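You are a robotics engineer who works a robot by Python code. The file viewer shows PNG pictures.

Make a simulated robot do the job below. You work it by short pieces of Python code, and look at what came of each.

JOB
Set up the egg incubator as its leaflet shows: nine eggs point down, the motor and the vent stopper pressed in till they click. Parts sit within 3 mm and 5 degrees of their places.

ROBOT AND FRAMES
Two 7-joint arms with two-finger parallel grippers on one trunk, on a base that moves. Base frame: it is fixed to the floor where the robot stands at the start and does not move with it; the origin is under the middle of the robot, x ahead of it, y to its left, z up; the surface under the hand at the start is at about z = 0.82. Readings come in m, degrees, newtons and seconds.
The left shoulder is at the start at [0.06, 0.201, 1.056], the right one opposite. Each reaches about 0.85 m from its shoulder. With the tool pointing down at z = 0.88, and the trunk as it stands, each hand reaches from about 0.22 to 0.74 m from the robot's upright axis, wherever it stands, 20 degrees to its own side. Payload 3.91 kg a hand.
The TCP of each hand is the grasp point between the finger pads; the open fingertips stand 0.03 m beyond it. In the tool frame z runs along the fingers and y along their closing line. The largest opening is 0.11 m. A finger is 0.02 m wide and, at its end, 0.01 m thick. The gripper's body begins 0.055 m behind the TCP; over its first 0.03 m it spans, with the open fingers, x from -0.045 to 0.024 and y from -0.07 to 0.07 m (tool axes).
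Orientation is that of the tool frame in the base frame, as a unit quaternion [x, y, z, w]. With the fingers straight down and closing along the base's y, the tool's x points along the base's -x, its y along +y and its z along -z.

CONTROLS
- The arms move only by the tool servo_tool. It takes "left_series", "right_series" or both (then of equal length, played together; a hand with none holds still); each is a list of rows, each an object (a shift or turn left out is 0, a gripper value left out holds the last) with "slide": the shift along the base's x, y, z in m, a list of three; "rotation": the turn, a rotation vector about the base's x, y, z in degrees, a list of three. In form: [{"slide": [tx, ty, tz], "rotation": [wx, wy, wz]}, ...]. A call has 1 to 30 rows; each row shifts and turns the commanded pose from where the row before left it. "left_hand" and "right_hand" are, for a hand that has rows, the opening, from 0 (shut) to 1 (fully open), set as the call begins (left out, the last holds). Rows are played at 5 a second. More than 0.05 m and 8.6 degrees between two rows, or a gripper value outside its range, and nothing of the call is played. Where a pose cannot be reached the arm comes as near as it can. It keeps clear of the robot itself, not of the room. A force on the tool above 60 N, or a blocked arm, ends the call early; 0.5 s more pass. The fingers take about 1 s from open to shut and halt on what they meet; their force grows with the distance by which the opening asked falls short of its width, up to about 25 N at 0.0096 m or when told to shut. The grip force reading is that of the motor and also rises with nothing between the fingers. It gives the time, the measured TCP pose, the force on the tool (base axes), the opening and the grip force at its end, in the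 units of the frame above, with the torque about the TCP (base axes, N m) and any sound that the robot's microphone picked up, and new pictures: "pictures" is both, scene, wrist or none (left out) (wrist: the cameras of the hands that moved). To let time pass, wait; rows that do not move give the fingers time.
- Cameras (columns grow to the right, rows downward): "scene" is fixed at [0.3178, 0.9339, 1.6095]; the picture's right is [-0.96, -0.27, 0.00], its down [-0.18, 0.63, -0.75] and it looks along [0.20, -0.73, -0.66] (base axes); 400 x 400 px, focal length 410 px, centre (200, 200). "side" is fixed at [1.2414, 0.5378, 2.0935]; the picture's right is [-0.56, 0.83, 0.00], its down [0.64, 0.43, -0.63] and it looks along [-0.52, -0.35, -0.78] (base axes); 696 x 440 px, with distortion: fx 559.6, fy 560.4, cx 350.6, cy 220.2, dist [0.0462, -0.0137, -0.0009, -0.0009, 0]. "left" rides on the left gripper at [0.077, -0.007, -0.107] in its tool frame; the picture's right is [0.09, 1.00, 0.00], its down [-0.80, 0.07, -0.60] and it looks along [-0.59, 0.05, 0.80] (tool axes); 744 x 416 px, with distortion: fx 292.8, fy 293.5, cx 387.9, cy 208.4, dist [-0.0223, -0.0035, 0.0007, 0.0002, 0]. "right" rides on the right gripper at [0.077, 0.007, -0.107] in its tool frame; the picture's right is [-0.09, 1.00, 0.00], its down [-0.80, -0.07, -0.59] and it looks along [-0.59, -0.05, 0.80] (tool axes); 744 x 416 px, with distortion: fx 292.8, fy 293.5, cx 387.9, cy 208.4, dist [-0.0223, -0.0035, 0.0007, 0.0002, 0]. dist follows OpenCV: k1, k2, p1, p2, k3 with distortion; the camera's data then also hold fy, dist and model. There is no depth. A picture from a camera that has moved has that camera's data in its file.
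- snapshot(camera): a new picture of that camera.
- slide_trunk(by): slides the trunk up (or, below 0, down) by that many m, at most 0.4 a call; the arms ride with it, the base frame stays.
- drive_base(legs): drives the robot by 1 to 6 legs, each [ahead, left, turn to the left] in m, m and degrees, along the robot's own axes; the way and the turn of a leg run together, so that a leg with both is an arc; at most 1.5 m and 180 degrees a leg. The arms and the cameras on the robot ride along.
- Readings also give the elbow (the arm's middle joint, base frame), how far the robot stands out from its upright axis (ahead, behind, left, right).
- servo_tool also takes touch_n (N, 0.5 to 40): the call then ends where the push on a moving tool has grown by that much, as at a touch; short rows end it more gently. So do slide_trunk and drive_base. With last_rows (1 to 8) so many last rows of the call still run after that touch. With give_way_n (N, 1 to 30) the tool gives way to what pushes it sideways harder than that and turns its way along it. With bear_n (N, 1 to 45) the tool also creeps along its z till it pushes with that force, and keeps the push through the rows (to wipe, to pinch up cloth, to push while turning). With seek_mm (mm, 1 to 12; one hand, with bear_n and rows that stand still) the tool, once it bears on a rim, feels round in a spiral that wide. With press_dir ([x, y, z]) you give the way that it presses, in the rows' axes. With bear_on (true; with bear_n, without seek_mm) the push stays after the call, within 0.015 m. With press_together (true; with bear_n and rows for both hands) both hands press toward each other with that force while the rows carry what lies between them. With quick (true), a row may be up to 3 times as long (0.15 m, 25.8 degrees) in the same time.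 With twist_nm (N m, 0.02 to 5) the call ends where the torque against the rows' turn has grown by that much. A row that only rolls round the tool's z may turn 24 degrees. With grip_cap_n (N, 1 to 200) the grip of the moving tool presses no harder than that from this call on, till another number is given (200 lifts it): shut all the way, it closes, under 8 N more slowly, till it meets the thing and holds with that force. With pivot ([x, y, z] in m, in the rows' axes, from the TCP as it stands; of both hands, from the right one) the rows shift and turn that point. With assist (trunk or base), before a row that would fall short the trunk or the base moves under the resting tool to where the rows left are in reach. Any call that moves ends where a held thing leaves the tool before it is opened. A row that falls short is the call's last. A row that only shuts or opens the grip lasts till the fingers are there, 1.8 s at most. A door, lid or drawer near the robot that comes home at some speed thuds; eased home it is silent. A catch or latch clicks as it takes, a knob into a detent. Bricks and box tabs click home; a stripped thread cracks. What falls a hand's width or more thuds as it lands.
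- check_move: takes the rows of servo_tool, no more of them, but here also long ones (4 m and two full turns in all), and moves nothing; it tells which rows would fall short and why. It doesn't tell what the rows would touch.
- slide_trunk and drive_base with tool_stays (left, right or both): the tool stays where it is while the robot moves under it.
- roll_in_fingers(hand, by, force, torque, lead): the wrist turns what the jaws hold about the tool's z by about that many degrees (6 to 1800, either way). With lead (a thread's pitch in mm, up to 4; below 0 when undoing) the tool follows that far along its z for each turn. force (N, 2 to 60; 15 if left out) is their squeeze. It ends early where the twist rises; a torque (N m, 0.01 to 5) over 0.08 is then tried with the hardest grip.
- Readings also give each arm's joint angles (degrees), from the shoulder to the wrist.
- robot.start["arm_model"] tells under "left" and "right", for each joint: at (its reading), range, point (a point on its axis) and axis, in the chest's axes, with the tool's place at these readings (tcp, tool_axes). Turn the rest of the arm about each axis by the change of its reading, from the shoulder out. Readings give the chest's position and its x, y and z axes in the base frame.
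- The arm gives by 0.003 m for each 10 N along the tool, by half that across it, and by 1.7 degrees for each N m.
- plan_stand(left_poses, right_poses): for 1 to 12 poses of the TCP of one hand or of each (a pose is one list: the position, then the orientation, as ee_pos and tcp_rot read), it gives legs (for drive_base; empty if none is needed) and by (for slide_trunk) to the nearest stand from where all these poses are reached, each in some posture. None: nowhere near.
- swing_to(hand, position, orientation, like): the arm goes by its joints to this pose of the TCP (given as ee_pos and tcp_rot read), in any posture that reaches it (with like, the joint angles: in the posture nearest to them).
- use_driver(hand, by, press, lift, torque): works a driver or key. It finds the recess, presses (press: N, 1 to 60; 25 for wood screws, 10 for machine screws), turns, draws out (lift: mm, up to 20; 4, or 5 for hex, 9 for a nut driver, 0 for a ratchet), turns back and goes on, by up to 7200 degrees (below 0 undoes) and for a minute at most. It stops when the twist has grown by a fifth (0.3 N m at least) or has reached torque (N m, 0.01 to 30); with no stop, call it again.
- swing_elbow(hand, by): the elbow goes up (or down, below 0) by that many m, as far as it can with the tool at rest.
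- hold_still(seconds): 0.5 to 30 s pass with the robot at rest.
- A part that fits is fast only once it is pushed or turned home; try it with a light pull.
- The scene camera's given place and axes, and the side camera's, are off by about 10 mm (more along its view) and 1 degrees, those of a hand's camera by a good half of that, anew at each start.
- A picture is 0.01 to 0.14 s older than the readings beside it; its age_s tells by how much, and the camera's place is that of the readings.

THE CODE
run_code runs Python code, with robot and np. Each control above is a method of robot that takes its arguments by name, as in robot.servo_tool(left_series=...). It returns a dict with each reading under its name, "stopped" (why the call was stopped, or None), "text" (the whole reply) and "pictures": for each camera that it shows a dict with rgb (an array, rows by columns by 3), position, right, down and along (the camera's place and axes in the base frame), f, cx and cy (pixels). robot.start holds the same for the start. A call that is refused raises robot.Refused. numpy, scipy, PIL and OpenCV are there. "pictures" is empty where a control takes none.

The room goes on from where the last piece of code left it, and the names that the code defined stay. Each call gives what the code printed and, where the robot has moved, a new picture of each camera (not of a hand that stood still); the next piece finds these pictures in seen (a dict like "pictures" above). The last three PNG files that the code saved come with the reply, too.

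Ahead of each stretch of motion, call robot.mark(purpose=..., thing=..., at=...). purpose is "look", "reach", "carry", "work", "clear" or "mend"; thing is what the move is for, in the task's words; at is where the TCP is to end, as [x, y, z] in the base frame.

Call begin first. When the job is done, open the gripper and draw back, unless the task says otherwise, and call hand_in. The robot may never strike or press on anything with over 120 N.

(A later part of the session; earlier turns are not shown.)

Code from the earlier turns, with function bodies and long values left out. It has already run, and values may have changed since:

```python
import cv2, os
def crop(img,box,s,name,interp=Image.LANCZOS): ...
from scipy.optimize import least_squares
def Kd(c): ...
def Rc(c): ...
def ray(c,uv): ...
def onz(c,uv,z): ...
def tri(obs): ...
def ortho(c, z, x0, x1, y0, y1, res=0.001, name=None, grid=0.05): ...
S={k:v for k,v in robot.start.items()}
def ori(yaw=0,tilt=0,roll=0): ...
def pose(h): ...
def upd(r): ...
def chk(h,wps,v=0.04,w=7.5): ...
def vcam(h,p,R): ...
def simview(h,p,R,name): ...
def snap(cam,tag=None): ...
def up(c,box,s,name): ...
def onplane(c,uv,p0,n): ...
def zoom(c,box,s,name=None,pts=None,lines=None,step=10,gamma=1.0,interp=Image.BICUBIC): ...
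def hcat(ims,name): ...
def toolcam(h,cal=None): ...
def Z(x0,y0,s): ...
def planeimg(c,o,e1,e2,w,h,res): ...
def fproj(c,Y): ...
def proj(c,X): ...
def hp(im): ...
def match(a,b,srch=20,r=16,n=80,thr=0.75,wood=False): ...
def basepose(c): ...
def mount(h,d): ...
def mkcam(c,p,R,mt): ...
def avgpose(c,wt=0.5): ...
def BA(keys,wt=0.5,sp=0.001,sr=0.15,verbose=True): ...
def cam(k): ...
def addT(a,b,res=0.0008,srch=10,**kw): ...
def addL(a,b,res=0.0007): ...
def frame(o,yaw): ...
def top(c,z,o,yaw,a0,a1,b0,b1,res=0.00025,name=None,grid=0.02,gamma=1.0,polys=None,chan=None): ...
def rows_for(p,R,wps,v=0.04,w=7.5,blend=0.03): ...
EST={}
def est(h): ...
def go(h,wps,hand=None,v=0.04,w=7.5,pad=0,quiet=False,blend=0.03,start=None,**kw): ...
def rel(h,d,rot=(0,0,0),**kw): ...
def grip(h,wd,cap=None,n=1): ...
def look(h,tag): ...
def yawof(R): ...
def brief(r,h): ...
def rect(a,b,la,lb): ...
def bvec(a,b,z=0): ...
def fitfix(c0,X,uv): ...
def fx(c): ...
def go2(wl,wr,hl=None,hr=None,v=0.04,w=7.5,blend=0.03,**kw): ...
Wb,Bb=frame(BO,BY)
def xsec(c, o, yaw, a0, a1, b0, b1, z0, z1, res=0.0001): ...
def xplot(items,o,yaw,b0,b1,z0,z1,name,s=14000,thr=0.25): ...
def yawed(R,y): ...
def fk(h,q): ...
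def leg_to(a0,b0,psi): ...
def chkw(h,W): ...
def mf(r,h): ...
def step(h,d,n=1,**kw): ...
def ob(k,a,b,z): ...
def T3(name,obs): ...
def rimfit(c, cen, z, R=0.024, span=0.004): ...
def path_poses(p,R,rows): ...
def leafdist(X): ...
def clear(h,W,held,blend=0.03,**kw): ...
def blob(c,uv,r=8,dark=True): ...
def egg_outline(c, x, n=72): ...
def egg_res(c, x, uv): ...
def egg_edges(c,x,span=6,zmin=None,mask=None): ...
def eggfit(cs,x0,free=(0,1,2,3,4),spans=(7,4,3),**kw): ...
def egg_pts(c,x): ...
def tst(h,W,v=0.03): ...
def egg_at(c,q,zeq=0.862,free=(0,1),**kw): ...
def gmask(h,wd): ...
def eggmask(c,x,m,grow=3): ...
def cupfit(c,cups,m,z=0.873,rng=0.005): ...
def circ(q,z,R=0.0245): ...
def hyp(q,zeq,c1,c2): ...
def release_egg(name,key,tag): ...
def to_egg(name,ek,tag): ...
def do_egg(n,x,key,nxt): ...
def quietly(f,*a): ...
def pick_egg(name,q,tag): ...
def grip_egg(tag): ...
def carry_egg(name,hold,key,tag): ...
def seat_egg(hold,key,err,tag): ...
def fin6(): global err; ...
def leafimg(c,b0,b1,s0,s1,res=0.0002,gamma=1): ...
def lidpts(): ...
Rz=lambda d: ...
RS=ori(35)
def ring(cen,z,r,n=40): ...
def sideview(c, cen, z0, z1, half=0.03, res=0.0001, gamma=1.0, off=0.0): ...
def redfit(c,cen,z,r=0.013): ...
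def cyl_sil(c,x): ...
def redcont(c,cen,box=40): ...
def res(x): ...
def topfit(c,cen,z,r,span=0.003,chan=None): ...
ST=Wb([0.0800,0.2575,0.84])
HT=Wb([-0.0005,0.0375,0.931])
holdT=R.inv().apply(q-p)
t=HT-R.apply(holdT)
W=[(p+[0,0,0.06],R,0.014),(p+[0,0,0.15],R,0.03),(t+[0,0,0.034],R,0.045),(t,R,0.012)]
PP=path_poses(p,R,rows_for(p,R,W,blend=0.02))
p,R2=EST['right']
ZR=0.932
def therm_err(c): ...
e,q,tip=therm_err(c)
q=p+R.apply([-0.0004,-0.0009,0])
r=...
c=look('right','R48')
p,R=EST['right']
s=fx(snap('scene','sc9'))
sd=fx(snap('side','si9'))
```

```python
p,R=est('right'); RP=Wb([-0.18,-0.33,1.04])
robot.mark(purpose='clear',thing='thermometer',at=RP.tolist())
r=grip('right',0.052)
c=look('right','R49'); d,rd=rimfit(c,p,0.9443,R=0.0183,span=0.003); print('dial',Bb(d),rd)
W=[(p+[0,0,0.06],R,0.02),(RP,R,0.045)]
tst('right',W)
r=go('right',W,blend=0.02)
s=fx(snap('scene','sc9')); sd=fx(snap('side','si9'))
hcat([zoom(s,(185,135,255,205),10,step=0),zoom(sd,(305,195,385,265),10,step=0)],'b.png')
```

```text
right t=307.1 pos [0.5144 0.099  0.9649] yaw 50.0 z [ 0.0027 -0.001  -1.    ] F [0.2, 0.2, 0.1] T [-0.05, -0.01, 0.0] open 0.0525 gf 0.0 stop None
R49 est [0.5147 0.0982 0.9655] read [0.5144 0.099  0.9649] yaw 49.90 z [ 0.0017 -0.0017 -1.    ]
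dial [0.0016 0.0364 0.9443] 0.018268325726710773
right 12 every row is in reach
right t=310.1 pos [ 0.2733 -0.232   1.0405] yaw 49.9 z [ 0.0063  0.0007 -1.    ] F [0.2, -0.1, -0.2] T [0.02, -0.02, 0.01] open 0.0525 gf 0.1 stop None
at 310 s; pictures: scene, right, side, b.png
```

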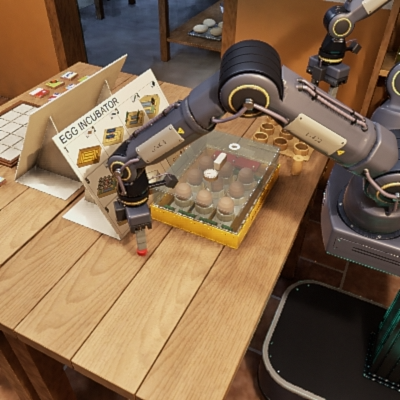

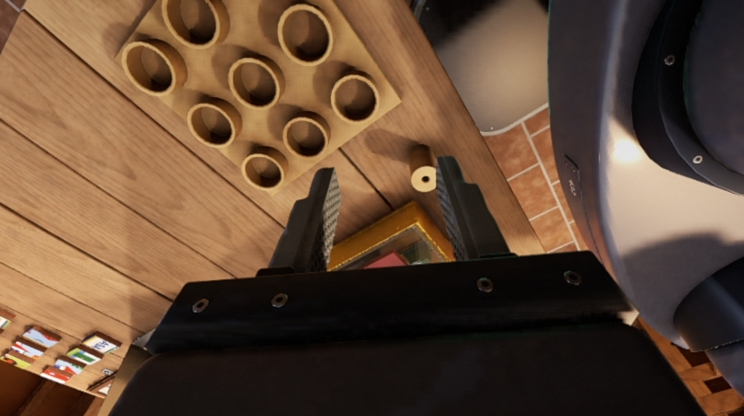

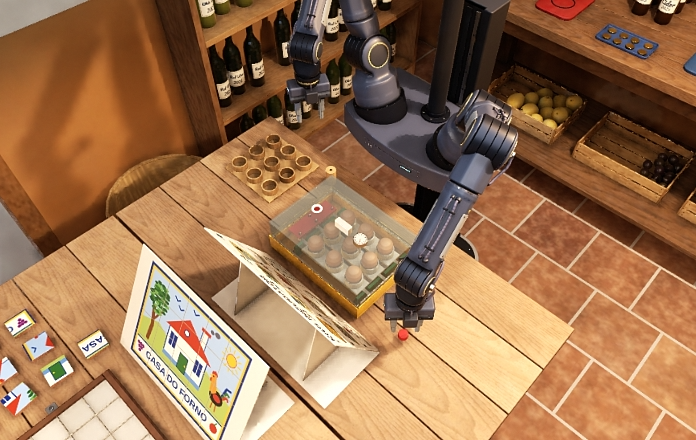

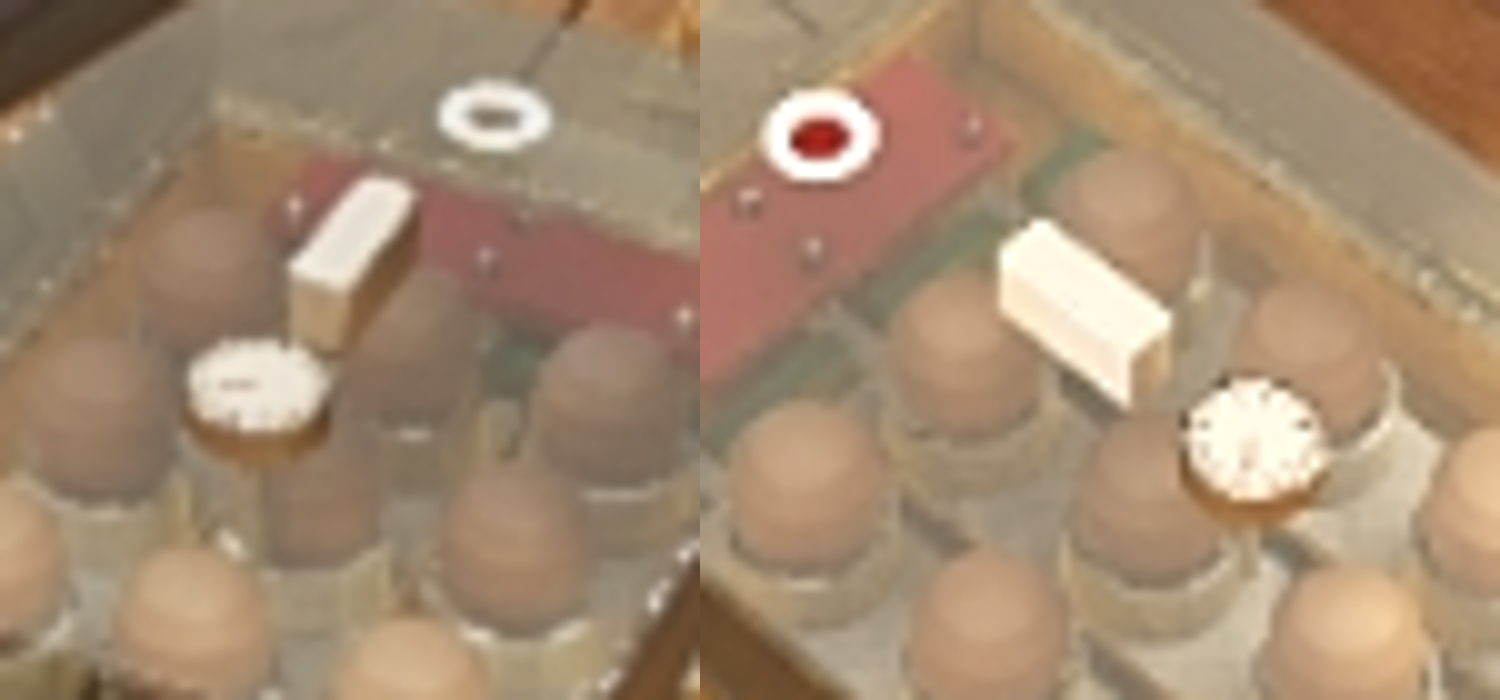

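```python
c=look('left','L44')
def stop_fit(c,cen,z,r=0.0123,far_only=True):
    # circle fit of the head's top on its free (far) outline, fixed radius
    g=c['rgb'].astype(np.float32)+5; m=(g[...,0]-g[...,1])/g[...,0]
    v=np.array(cen[:2])-c['position'][:2]; a0=np.arctan2(v[1],v[0]); th=a0+np.radians(np.linspace(-95,95,39)); cen=np.array(cen[:2],float)
    for it in range(3):
        rr=np.linspace(r-0.004,r+0.004,81); X=cen[0]+np.outer(np.cos(th),rr); Y=cen[1]+np.outer(np.sin(th),rr)
        uv=proj(c,np.c_[X.ravel(),Y.ravel(),np.full(X.size,z)]).reshape(len(th),81,2).astype(np.float32)
        I=cv2.remap(m,uv[...,0],uv[...,1],cv2.INTER_CUBIC); G=-np.gradient(cv2.GaussianBlur(I,(9,1),2),axis=1); j=G.argmax(1)
        px,py=X[np.arange(len(th)),j],Y[np.arange(len(th)),j]
        s=least_squares(lambda x:np.hypot(px-x[0],py-x[1])-x[2],[*cen,r],loss='soft_l1',f_scale=0.0002); cen=s.x[:2]
    return np.r_[cen,z],s.x[2]
q,rad=stop_fit(c,ST,0.8378); print(Bb(q),rad,Bb(EST['left'][0]))
SG=np.r_[q[:2],0.8580]
robot.mark(purpose='reach',thing='vent stopper',at=SG.tolist())
r=go('left',[(SG+[0,0,0.02],RS,0.015),(SG,RS,0.008)],blend=0.008)
c=look('left','L45'); q,rad=stop_fit(c,q,0.8378); p,R=EST['left']; print(Bb(q),rad,R.inv().apply(q-p))
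zoom(c,(310,110,480,240),6,'a.png',step=0,gamma=1.3,lines=[proj(c,ring(q,0.8378,rad))])
```

```text
L44 est [0.6321 0.3044 0.9001] read [0.6325 0.3042 0.8996] yaw 35.04 z [-0.0015 -0.0058 -1.    ]
[0.0803 0.2568 0.8378] 0.012898112854550062 [0.0817 0.2595 0.9001]
left t=311.7 pos [0.6305 0.3029 0.8587] yaw 35.0 z [-0.0001 -0.0063 -1.    ] F [-0.2, -0.3, 0.3] T [0.0, 0.0, -0.01] open 0.0461 gf 0.1 stop None
L45 est [0.6299 0.3015 0.8591] read [0.6305 0.3029 0.8587] yaw 35.03 z [-0.0006 -0.0062 -1.    ]
[0.0802 0.2562 0.8378] 0.012690366265854049 [-0.0002  0.      0.0213]
at 312 s; pictures: scene, left, side, a.png
```

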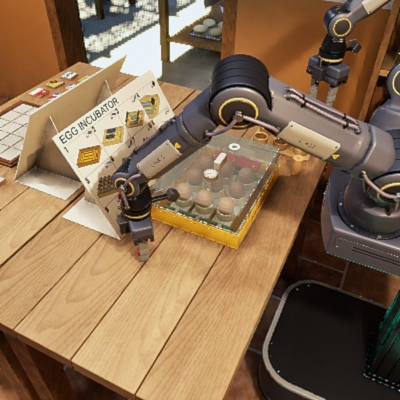

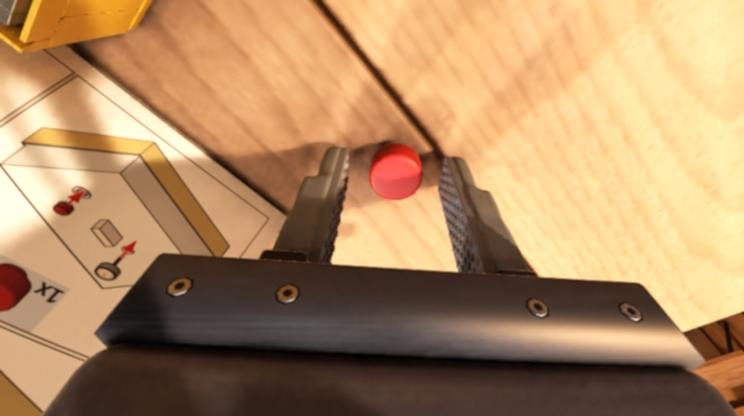

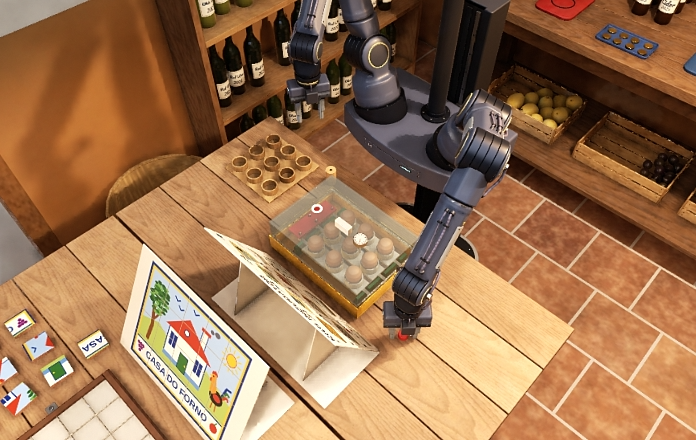

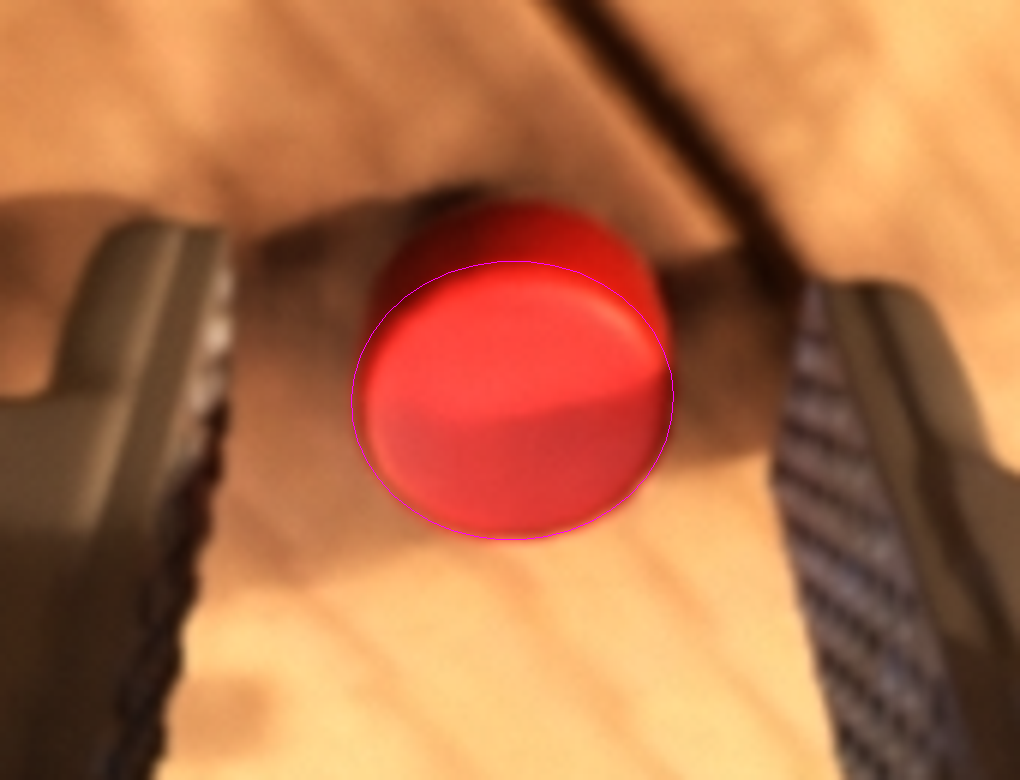

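```python
r=grip('left',0,cap=200)
assert 0.020<S['left_opening']<0.027
c=look('left','L46'); q,rad=stop_fit(c,q,0.8378); p,R=EST['left']; holdS=R.inv().apply(q-p); print(Bb(q),rad,holdS)
HV=Wb([0.0003,-0.1237,0.9312]); t=HV-R.apply(holdS); t[2]=0.980
W=[(p+[0,0,0.155],R,0.03),(t+[0,0,0.036],R,0.045),(t,R,0.012)]
PP=path_poses(p,R,rows_for(p,R,W,blend=0.025)); print([np.round(Bb(a)-[0,0,0.04],3).tolist() for a,b in PP[::2]])
clear('left',W,np.zeros((1,3)),blend=0.025); tst('left',W)
robot.mark(purpose='carry',thing='vent stopper',at=[t[0],t[1],0.965])
r=go('left',W,blend=0.025)
c=look('left','L47'); p,R=EST['left']; X=p+R.apply(holdS)
zoom(c,(320,100,470,220),7,'a.png',step=0,gamma=2,lines=[proj(c,ring(X,X[2],0.0125)),proj(c,ring(HV,HV[2],0.015)),proj(c,ring(HV,HV[2],0.008))])
s=fx(snap('scene','sc9')); sd=fx(snap('side','si9'))
hcat([zoom(s,(205,115,265,175),12,step=0),zoom(sd,(287,175,347,235),12,step=0)],'b.png')
```

```text
left t=312.7 pos [0.6301 0.3015 0.8579] yaw 35.0 z [ 0.0013  0.0025 -1.    ] F [0.1, 0.1, 0.1] T [-0.01, 0.03, 0.01] open 0.0238 gf 25.4 stop None
L46 est [0.6293 0.3015 0.8582] read [0.6301 0.3015 0.8579] yaw 35.01 z [ 0.0008  0.003  -1.    ]
[0.0798 0.2564 0.8378] 0.012219274960499243 [-0.0003 -0.0001  0.0204]
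[[0.08, 0.256, 0.828], [0.08, 0.256, 0.848], [0.08, 0.256, 0.868], [0.08, 0.256, 0.888], [0.08, 0.256, 0.908], [0.08, 0.256, 0.928], [0.079, 0.254, 0.948], [0.078, 0.249, 0.968], [0.072, 0.221, 0.972], [0.066, 0.192, 0.974], [0.06, 0.163, 0.974], [0.054, 0.134, 0.974], [0.048, 0.105, 0.974], [0.042, 0.075, 0.975], [0.036, 0.046, 0.975], [0.029, 0.017, 0.975], [0.023, -0.012, 0.975], [0.017, -0.042, 0.975], [0.011, -0.071, 0.976], [0.005, -0.1, 0.976], [0.002, -0.116, 0.968], [0.0, -0.124, 0.96], [0.0, -0.124, 0.952], [0.0, -0.124, 0.944]]
rows 16 leaflet clearance held 0.087 gripper 0.040
left 16 every row is in reach
left t=316.9 pos [ 0.4878 -0.0599  0.9805] yaw 35.0 z [ 0.0007  0.0044 -1.    ] F [0.6, -0.4, -0.2] T [0.01, 0.02, 0.02] open 0.0238 gf 24.3 stop None
L47 est [ 0.4874 -0.0602  0.9803] read [ 0.4878 -0.0599  0.9805] yaw 35.04 z [-0.0003  0.0035 -1.    ]
at 317 s; pictures: scene, left, side, a.png, b.png
```

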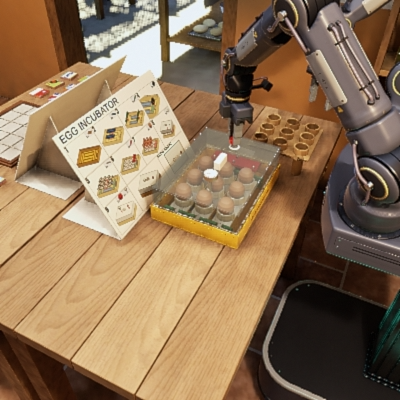

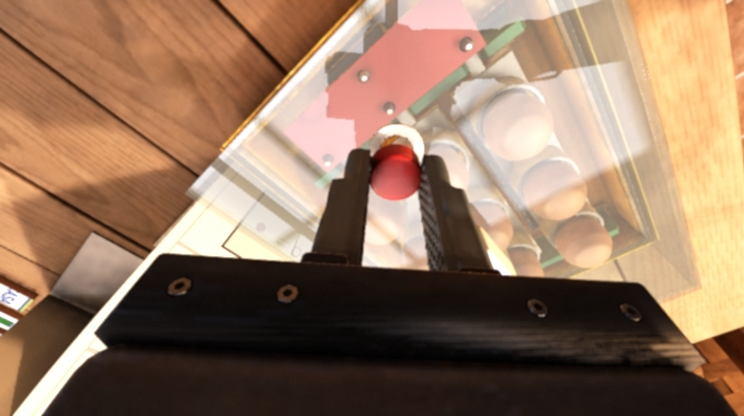

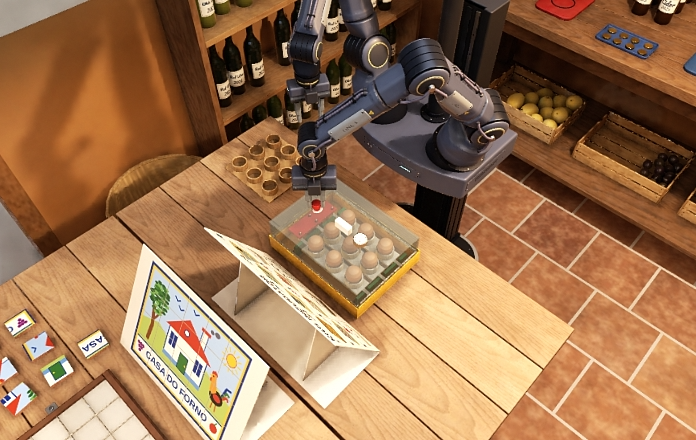

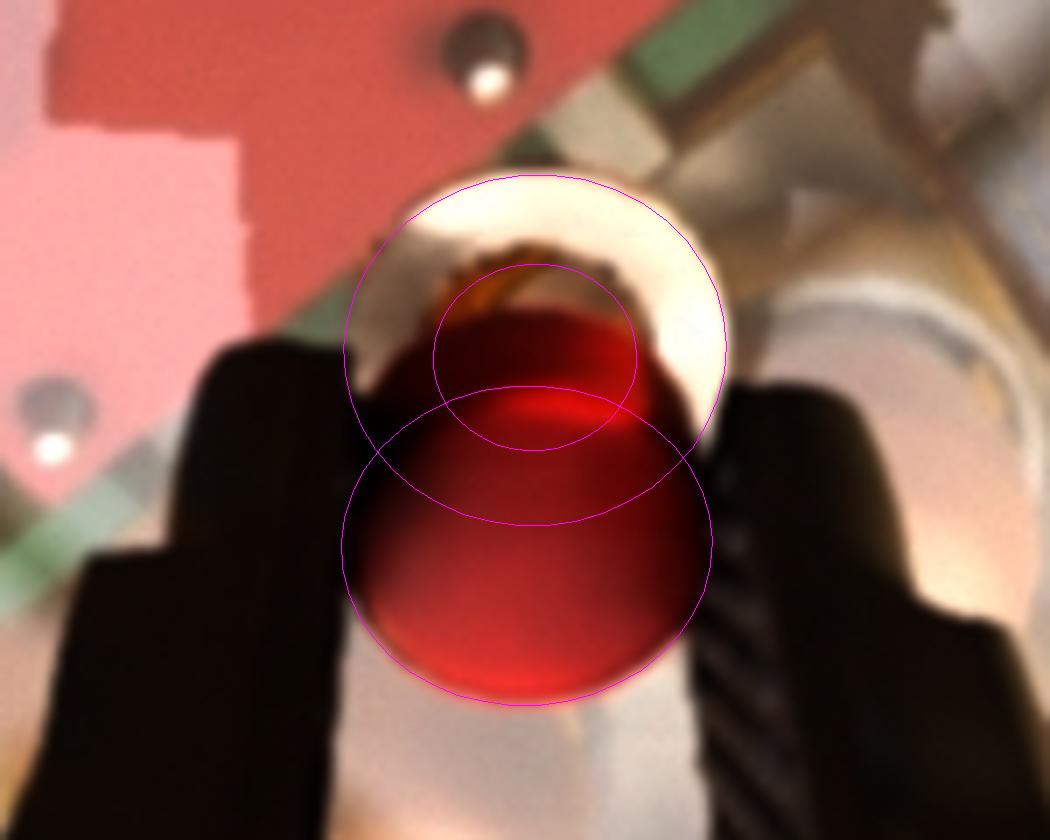

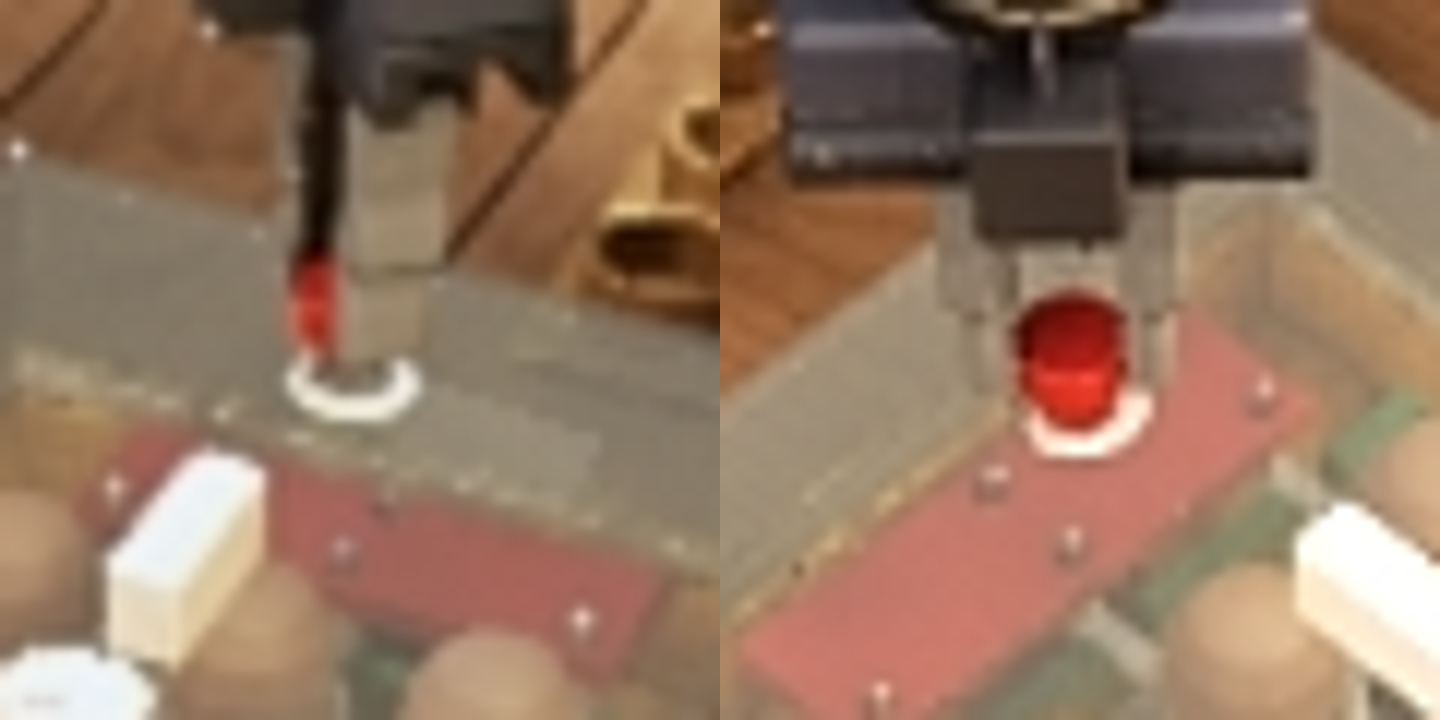

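```python
p,R=EST['left']; X=p+R.apply(holdS); plug=X+R.apply([0,0,0.0183]); HV2=HV+R.apply([0.0002,0.0003,0]); e=HV2-plug; e[2]=0; print('err',e*1e3,'plug z',plug[2])
q=p+e
r=go('left',[(np.r_[q[:2],0.975],R,0.003),(np.r_[q[:2],0.961],R,0.002)],blend=0.002,touch_n=3)
print([l for l in r['text'].split('\n') if 'heard' in l])
c=look('left','L48'); p,R=EST['left']; X=p+R.apply(holdS); print('head underside z',X[2]-0.0123,'plug bottom',X[2]-0.0183,Bb(X))
zoom(c,(320,100,470,220),7,'a.png',step=0,gamma=2,lines=[proj(c,ring(X,X[2],0.0125)),proj(c,ring(np.r_[X[:2]],HV[2],0.015))])
```

```text
err [-1.3748  0.7911  0.    ] plug z 0.9415261946416168
left t=318.6 pos [ 0.4861 -0.0595  0.9712] yaw 35.0 z [ 0.0013  0.0025 -1.    ] F [-0.1, -0.2, 0.1] T [-0.01, 0.02, 0.01] open 0.0238 gf 25.1 stop stopped in row 6 (left hand): the force on the tool changed by as much as was asked; the commanded pose now lies on the row's line, as far along as the tool got
    ["stopped in row 6 (left hand): the force on the tool changed by as much as was asked; the commanded pose now lies on the row's line, as far along as the tool got"]
[]
L48 est [ 0.4857 -0.0595  0.9718] read [ 0.4861 -0.0595  0.9712] yaw 35.06 z [-0.0005  0.0029 -1.    ]
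head underside z 0.939019866342902 plug bottom 0.933019866342902 [-0.0004 -0.1238  0.9513]
at 319 s; pictures: scene, left, side, a.png
```

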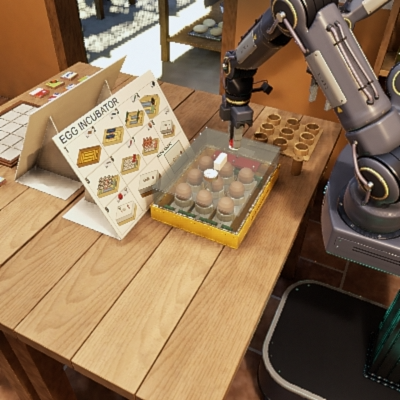

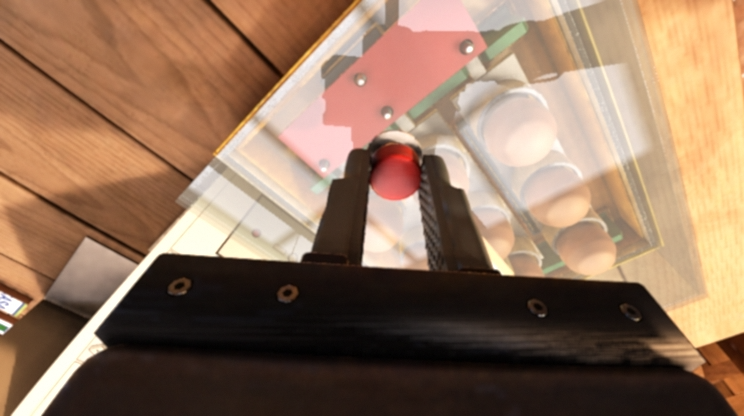

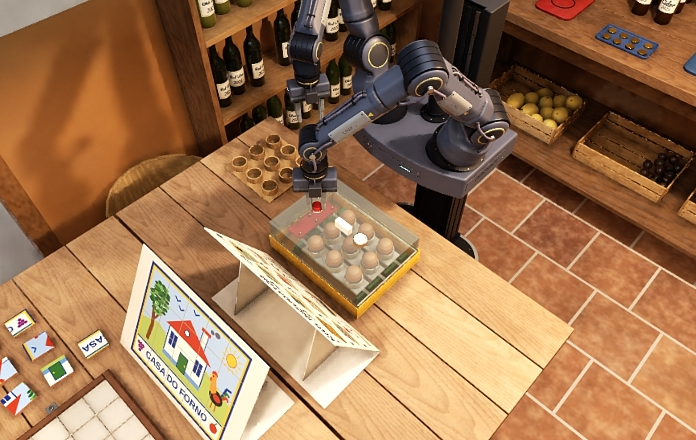

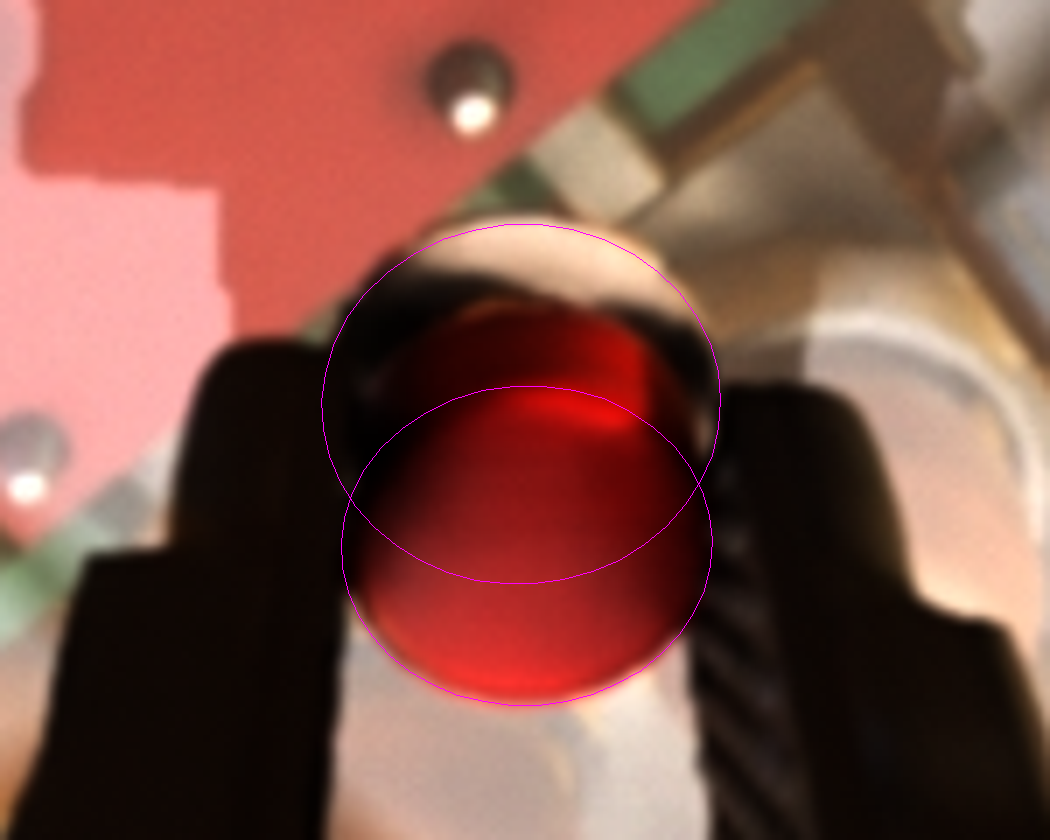

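```python
p,R=EST['left']
robot.mark(purpose='work',thing='vent stopper',at=[p[0],p[1],0.964])
r=upd(robot.servo_tool(left_series=[{'slide':[0,0,0]}]*8,bear_n=20)); EST.pop('left',None); brief(r,'left'); print(r['text'])
c=look('left','L49'); p,R=EST['left']; X=p+R.apply(holdS); print('head underside z',X[2]-0.0123,Bb(X))
zoom(c,(320,100,470,220),7,'a.png',step=0,gamma=1.3,lines=[proj(c,ring(X,X[2],0.0125)),proj(c,ring(np.r_[X[:2]],HV[2],0.015))])
```

```text
left t=320.4 pos [ 0.4861 -0.0598  0.9677] yaw 34.9 z [-0.0025  0.0013 -1.    ] F [-3.7, 0.3, 21.4] T [0.16, 0.17, -0.06] open 0.0238 gf 25.3 stop None
    ['heard: snap']
time_s: 320.4
left_ee_pos: [0.4861, -0.0598, 0.9677]
left_tcp_rot: [-0.3, 0.954, 0.001, -0.001]
left_wrist_force: [-3.7, 0.3, 21.4]
left_mean force: [-3.24, -0.52, 15.61]
left_ft_torque: [0.16, 0.17, -0.06]
left_opening: 0.0238
left_grip_force: 25.3
left_joint angles: [-29.5, 52.2, -1.5, 91.2, -22.1, 48.7, 89.8]
left_elbow: [0.3528, 0.1317, 1.3802]
right_ee_pos: [0.271, -0.2329, 1.0412]
right_tcp_rot: [-0.422, 0.906, 0.0, 0.003]
right_wrist_force: [-0.5, -0.3, -0.1]
right_mean force: [0.06, 0.18, -0.07]
right_ft_torque: [-0.03, 0.01, -0.01]
right_opening: 0.0525
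right_grip_force: 0.0
right_joint angles: [13.0, 1.0, 17.5, 136.5, -28.0, 47.4, -35.4]
right_elbow: [0.0478, -0.29, 1.4569]
left joints allow a turn about the tool's z of: [290.0, -140.0]
trunk travel left (down, up): [-0.583, 0.007]
robot x, y, heading: [0.0377, 0.0372, -9.9]
stands out: [0.515, 0.287, 0.295, 0.386]
chest position: [0.0377, 0.0342, 1.1395]
chest axes: [[0.985, -0.1727, -0.0001], [0.1727, 0.985, 0.0007], [-0.0001, -0.0007, 1.0]]
heard: snap
L49 est [ 0.4854 -0.0599  0.9676] read [ 0.4861 -0.0598  0.9677] yaw 34.89 z [-0.0021  0.0024 -1.    ]
head underside z 0.9348882444031309 [-0.0006 -0.1242  0.9472]
at 320 s; pictures: scene, left, side, a.png
```

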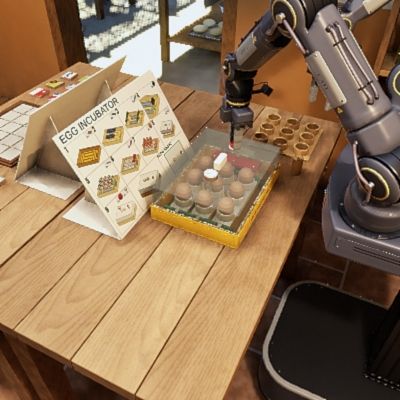

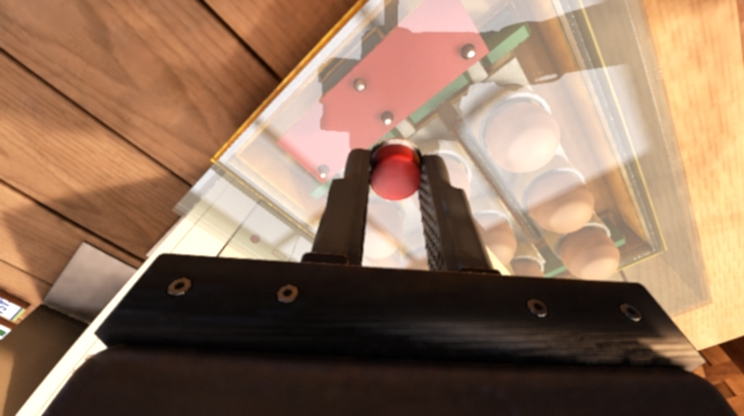

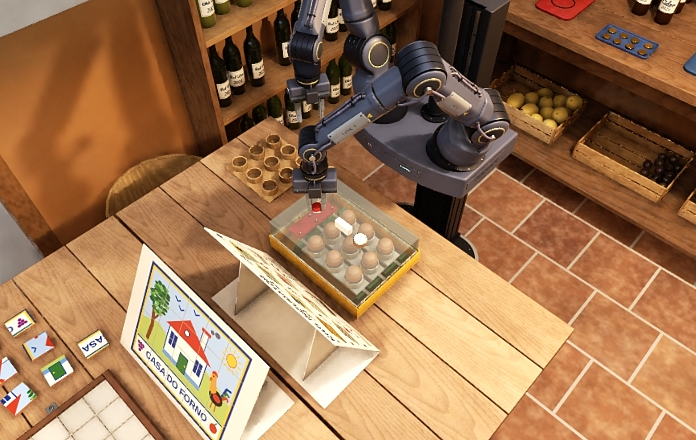

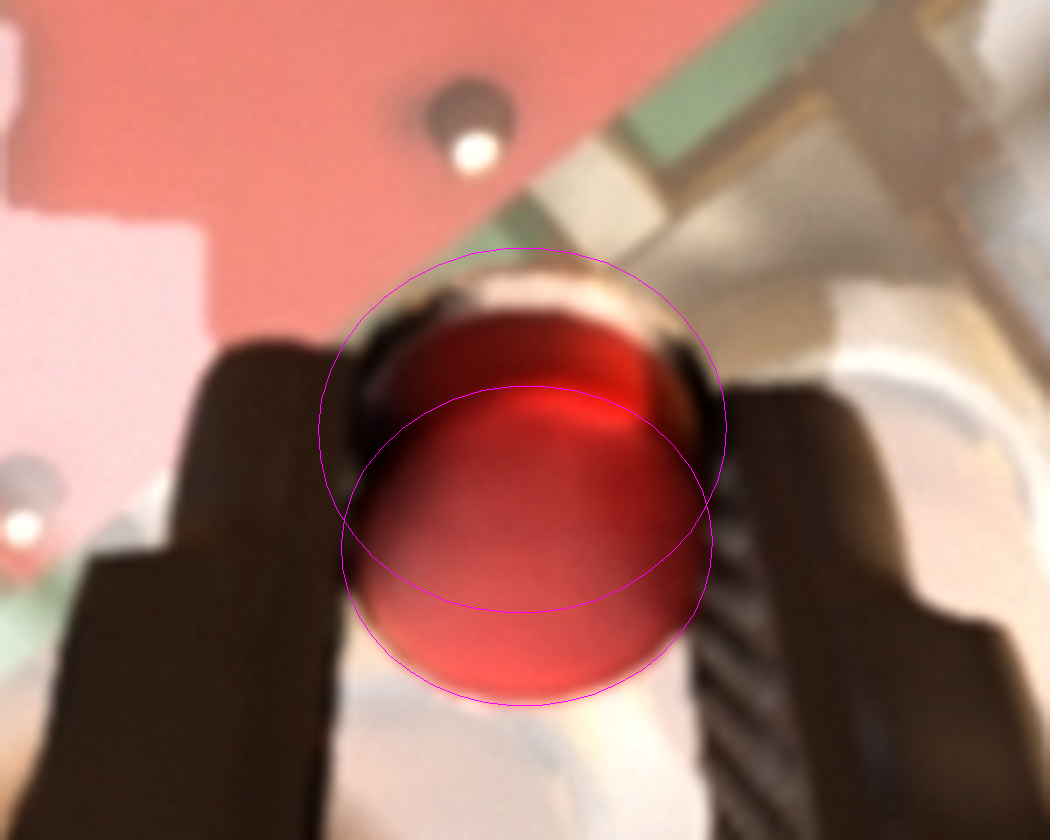

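```python
r=step('left',[0,0,0.0078],n=3)
fz=float(np.array(r.get('left_mean force',S['left_wrist_force']))[2]); print(fz)
if fz>-1.3:
    r=step('left',[0,0,min(0.003,(fz+2.2)*0.00037)],n=1)
c=look('left','L50'); p,R=EST['left']; X=p+R.apply(holdS); print('head underside z',X[2]-0.0123,Bb(X))
hcat([zoom(cam(t),(320,100,470,220),6,step=0,gamma=1.3) for t in ('L49','L50')],'a.png')
```

```text
left [0.4863, -0.0596, 0.9677] [-2.56 -2.41  2.36] None []
2.36
left [0.4861, -0.058, 0.9661] [-0.16 -0.62 -3.02] None []
L50 est [ 0.4857 -0.0583  0.9667] read [ 0.4861 -0.058   0.9661] yaw 35.07 z [-0.0023  0.0053 -1.    ]
head underside z 0.9339454974681021 [-0.0005 -0.1226  0.9462]
at 323 s; pictures: scene, side, a.png
```

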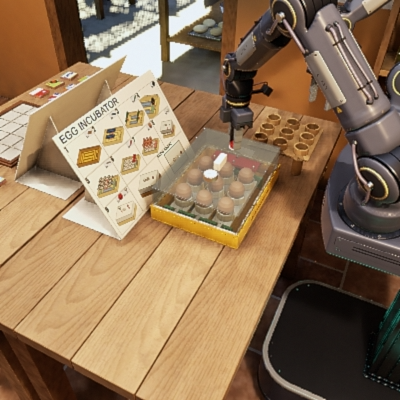

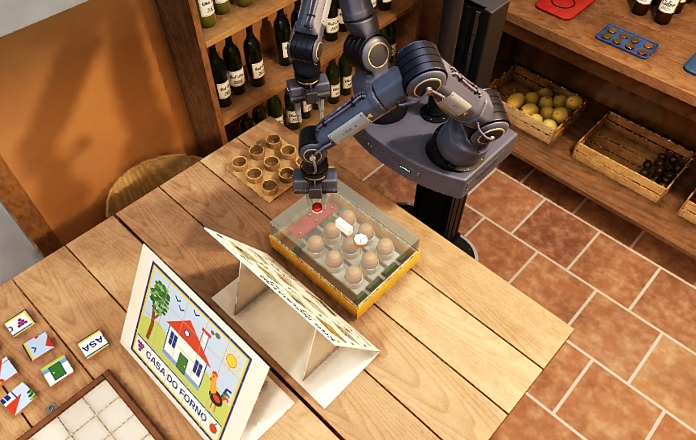

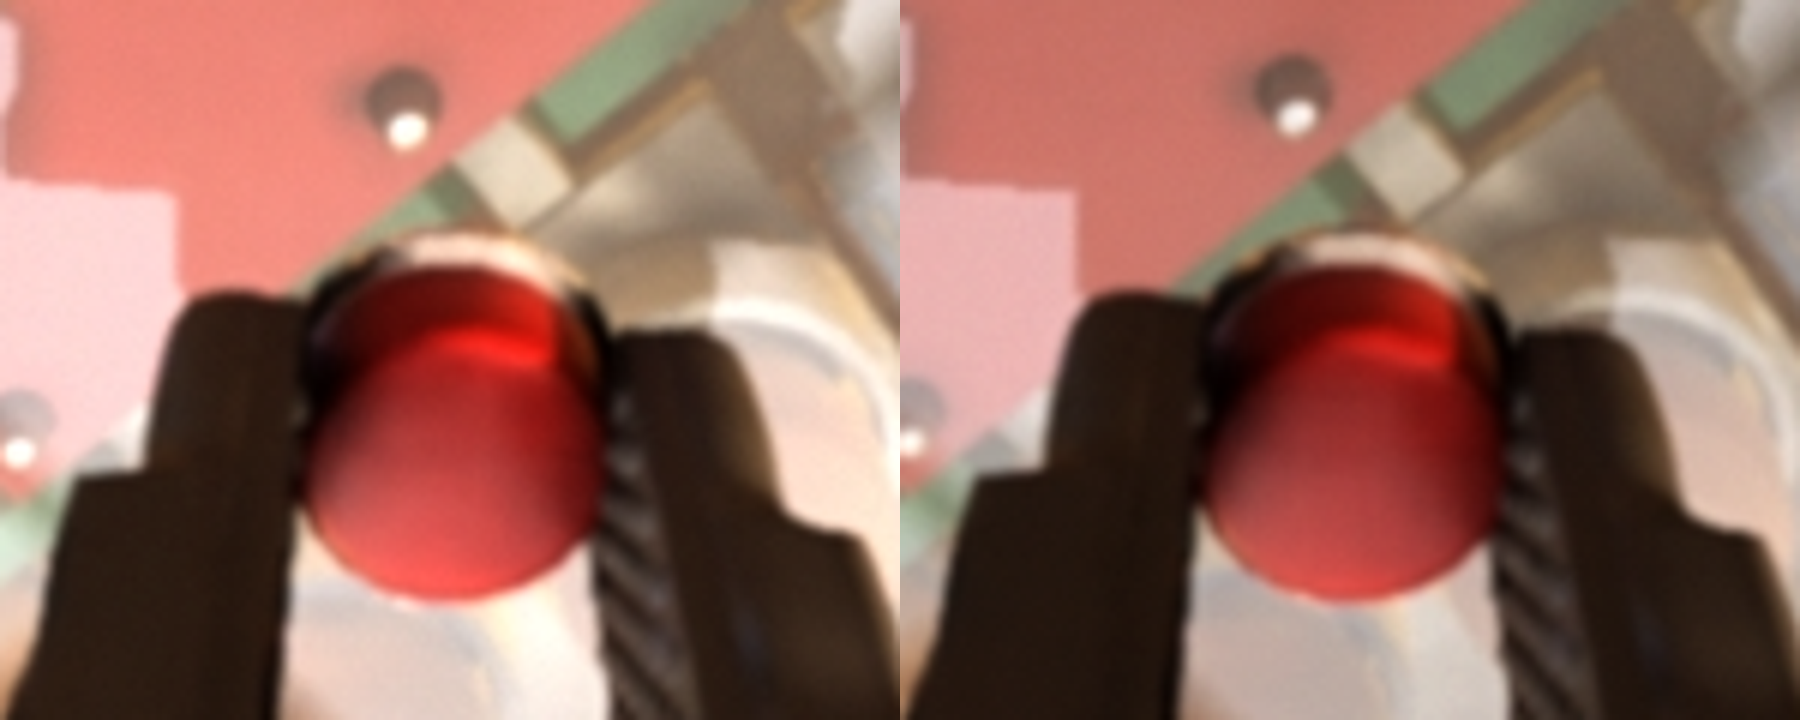

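```python
p,R=est('left'); LPk=Wb([-0.13,0.20,1.07])
robot.mark(purpose='clear',thing='vent stopper',at=LPk.tolist())
r=upd(robot.servo_tool(left_series=[{'slide':[0,0,-0.001]},{'slide':[0,0,0]},{'slide':[0,0,0]}],left_hand=0.055/0.11)); EST.pop('left',None); brief(r,'left')
c=look('left','L51'); p,R=EST['left']
W=[(p+[0,0,0.075],R,0.022),(LPk,R,0.045)]
tst('left',W)
r=go('left',W,blend=0.025); print([l for l in r['text'].split('\n') if 'heard' in l])
c2=look('left','L52')
zoom(c,(160,0,700,300),3,'a.png',step=0,gamma=1.8)
s=fx(snap('scene','sc10')); sd=fx(snap('side','si10'))
hcat([zoom(s,(140,110,310,260),5,step=0),zoom(sd,(255,160,435,325),4.55,step=0)],'b.png')
```

```text
left t=323.7 pos [ 0.4864 -0.0589  0.9678] yaw 34.9 z [ 0.0006 -0.0019 -1.    ] F [0.5, 0.2, 0.2] T [0.01, 0.02, 0.0] open 0.0551 gf 0.0 stop None
L51 est [ 0.4861 -0.0589  0.968 ] read [ 0.4864 -0.0589  0.9678] yaw 34.98 z [-0.0003 -0.0023 -1.    ]
left 11 every row is in reach
left t=326.9 pos [0.4148 0.2834 1.0678] yaw 35.0 z [-0.0006  0.0019 -1.    ] F [-0.6, 0.1, 0.2] T [0.02, -0.01, 0.01] open 0.0551 gf 0.0 stop None
[]
L52 est [0.4137 0.2828 1.0676] read [0.4148 0.2834 1.0678] yaw 35.04 z [-0.0018  0.0021 -1.    ]
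at 327 s; pictures: scene, left, side, a.png, b.png
```

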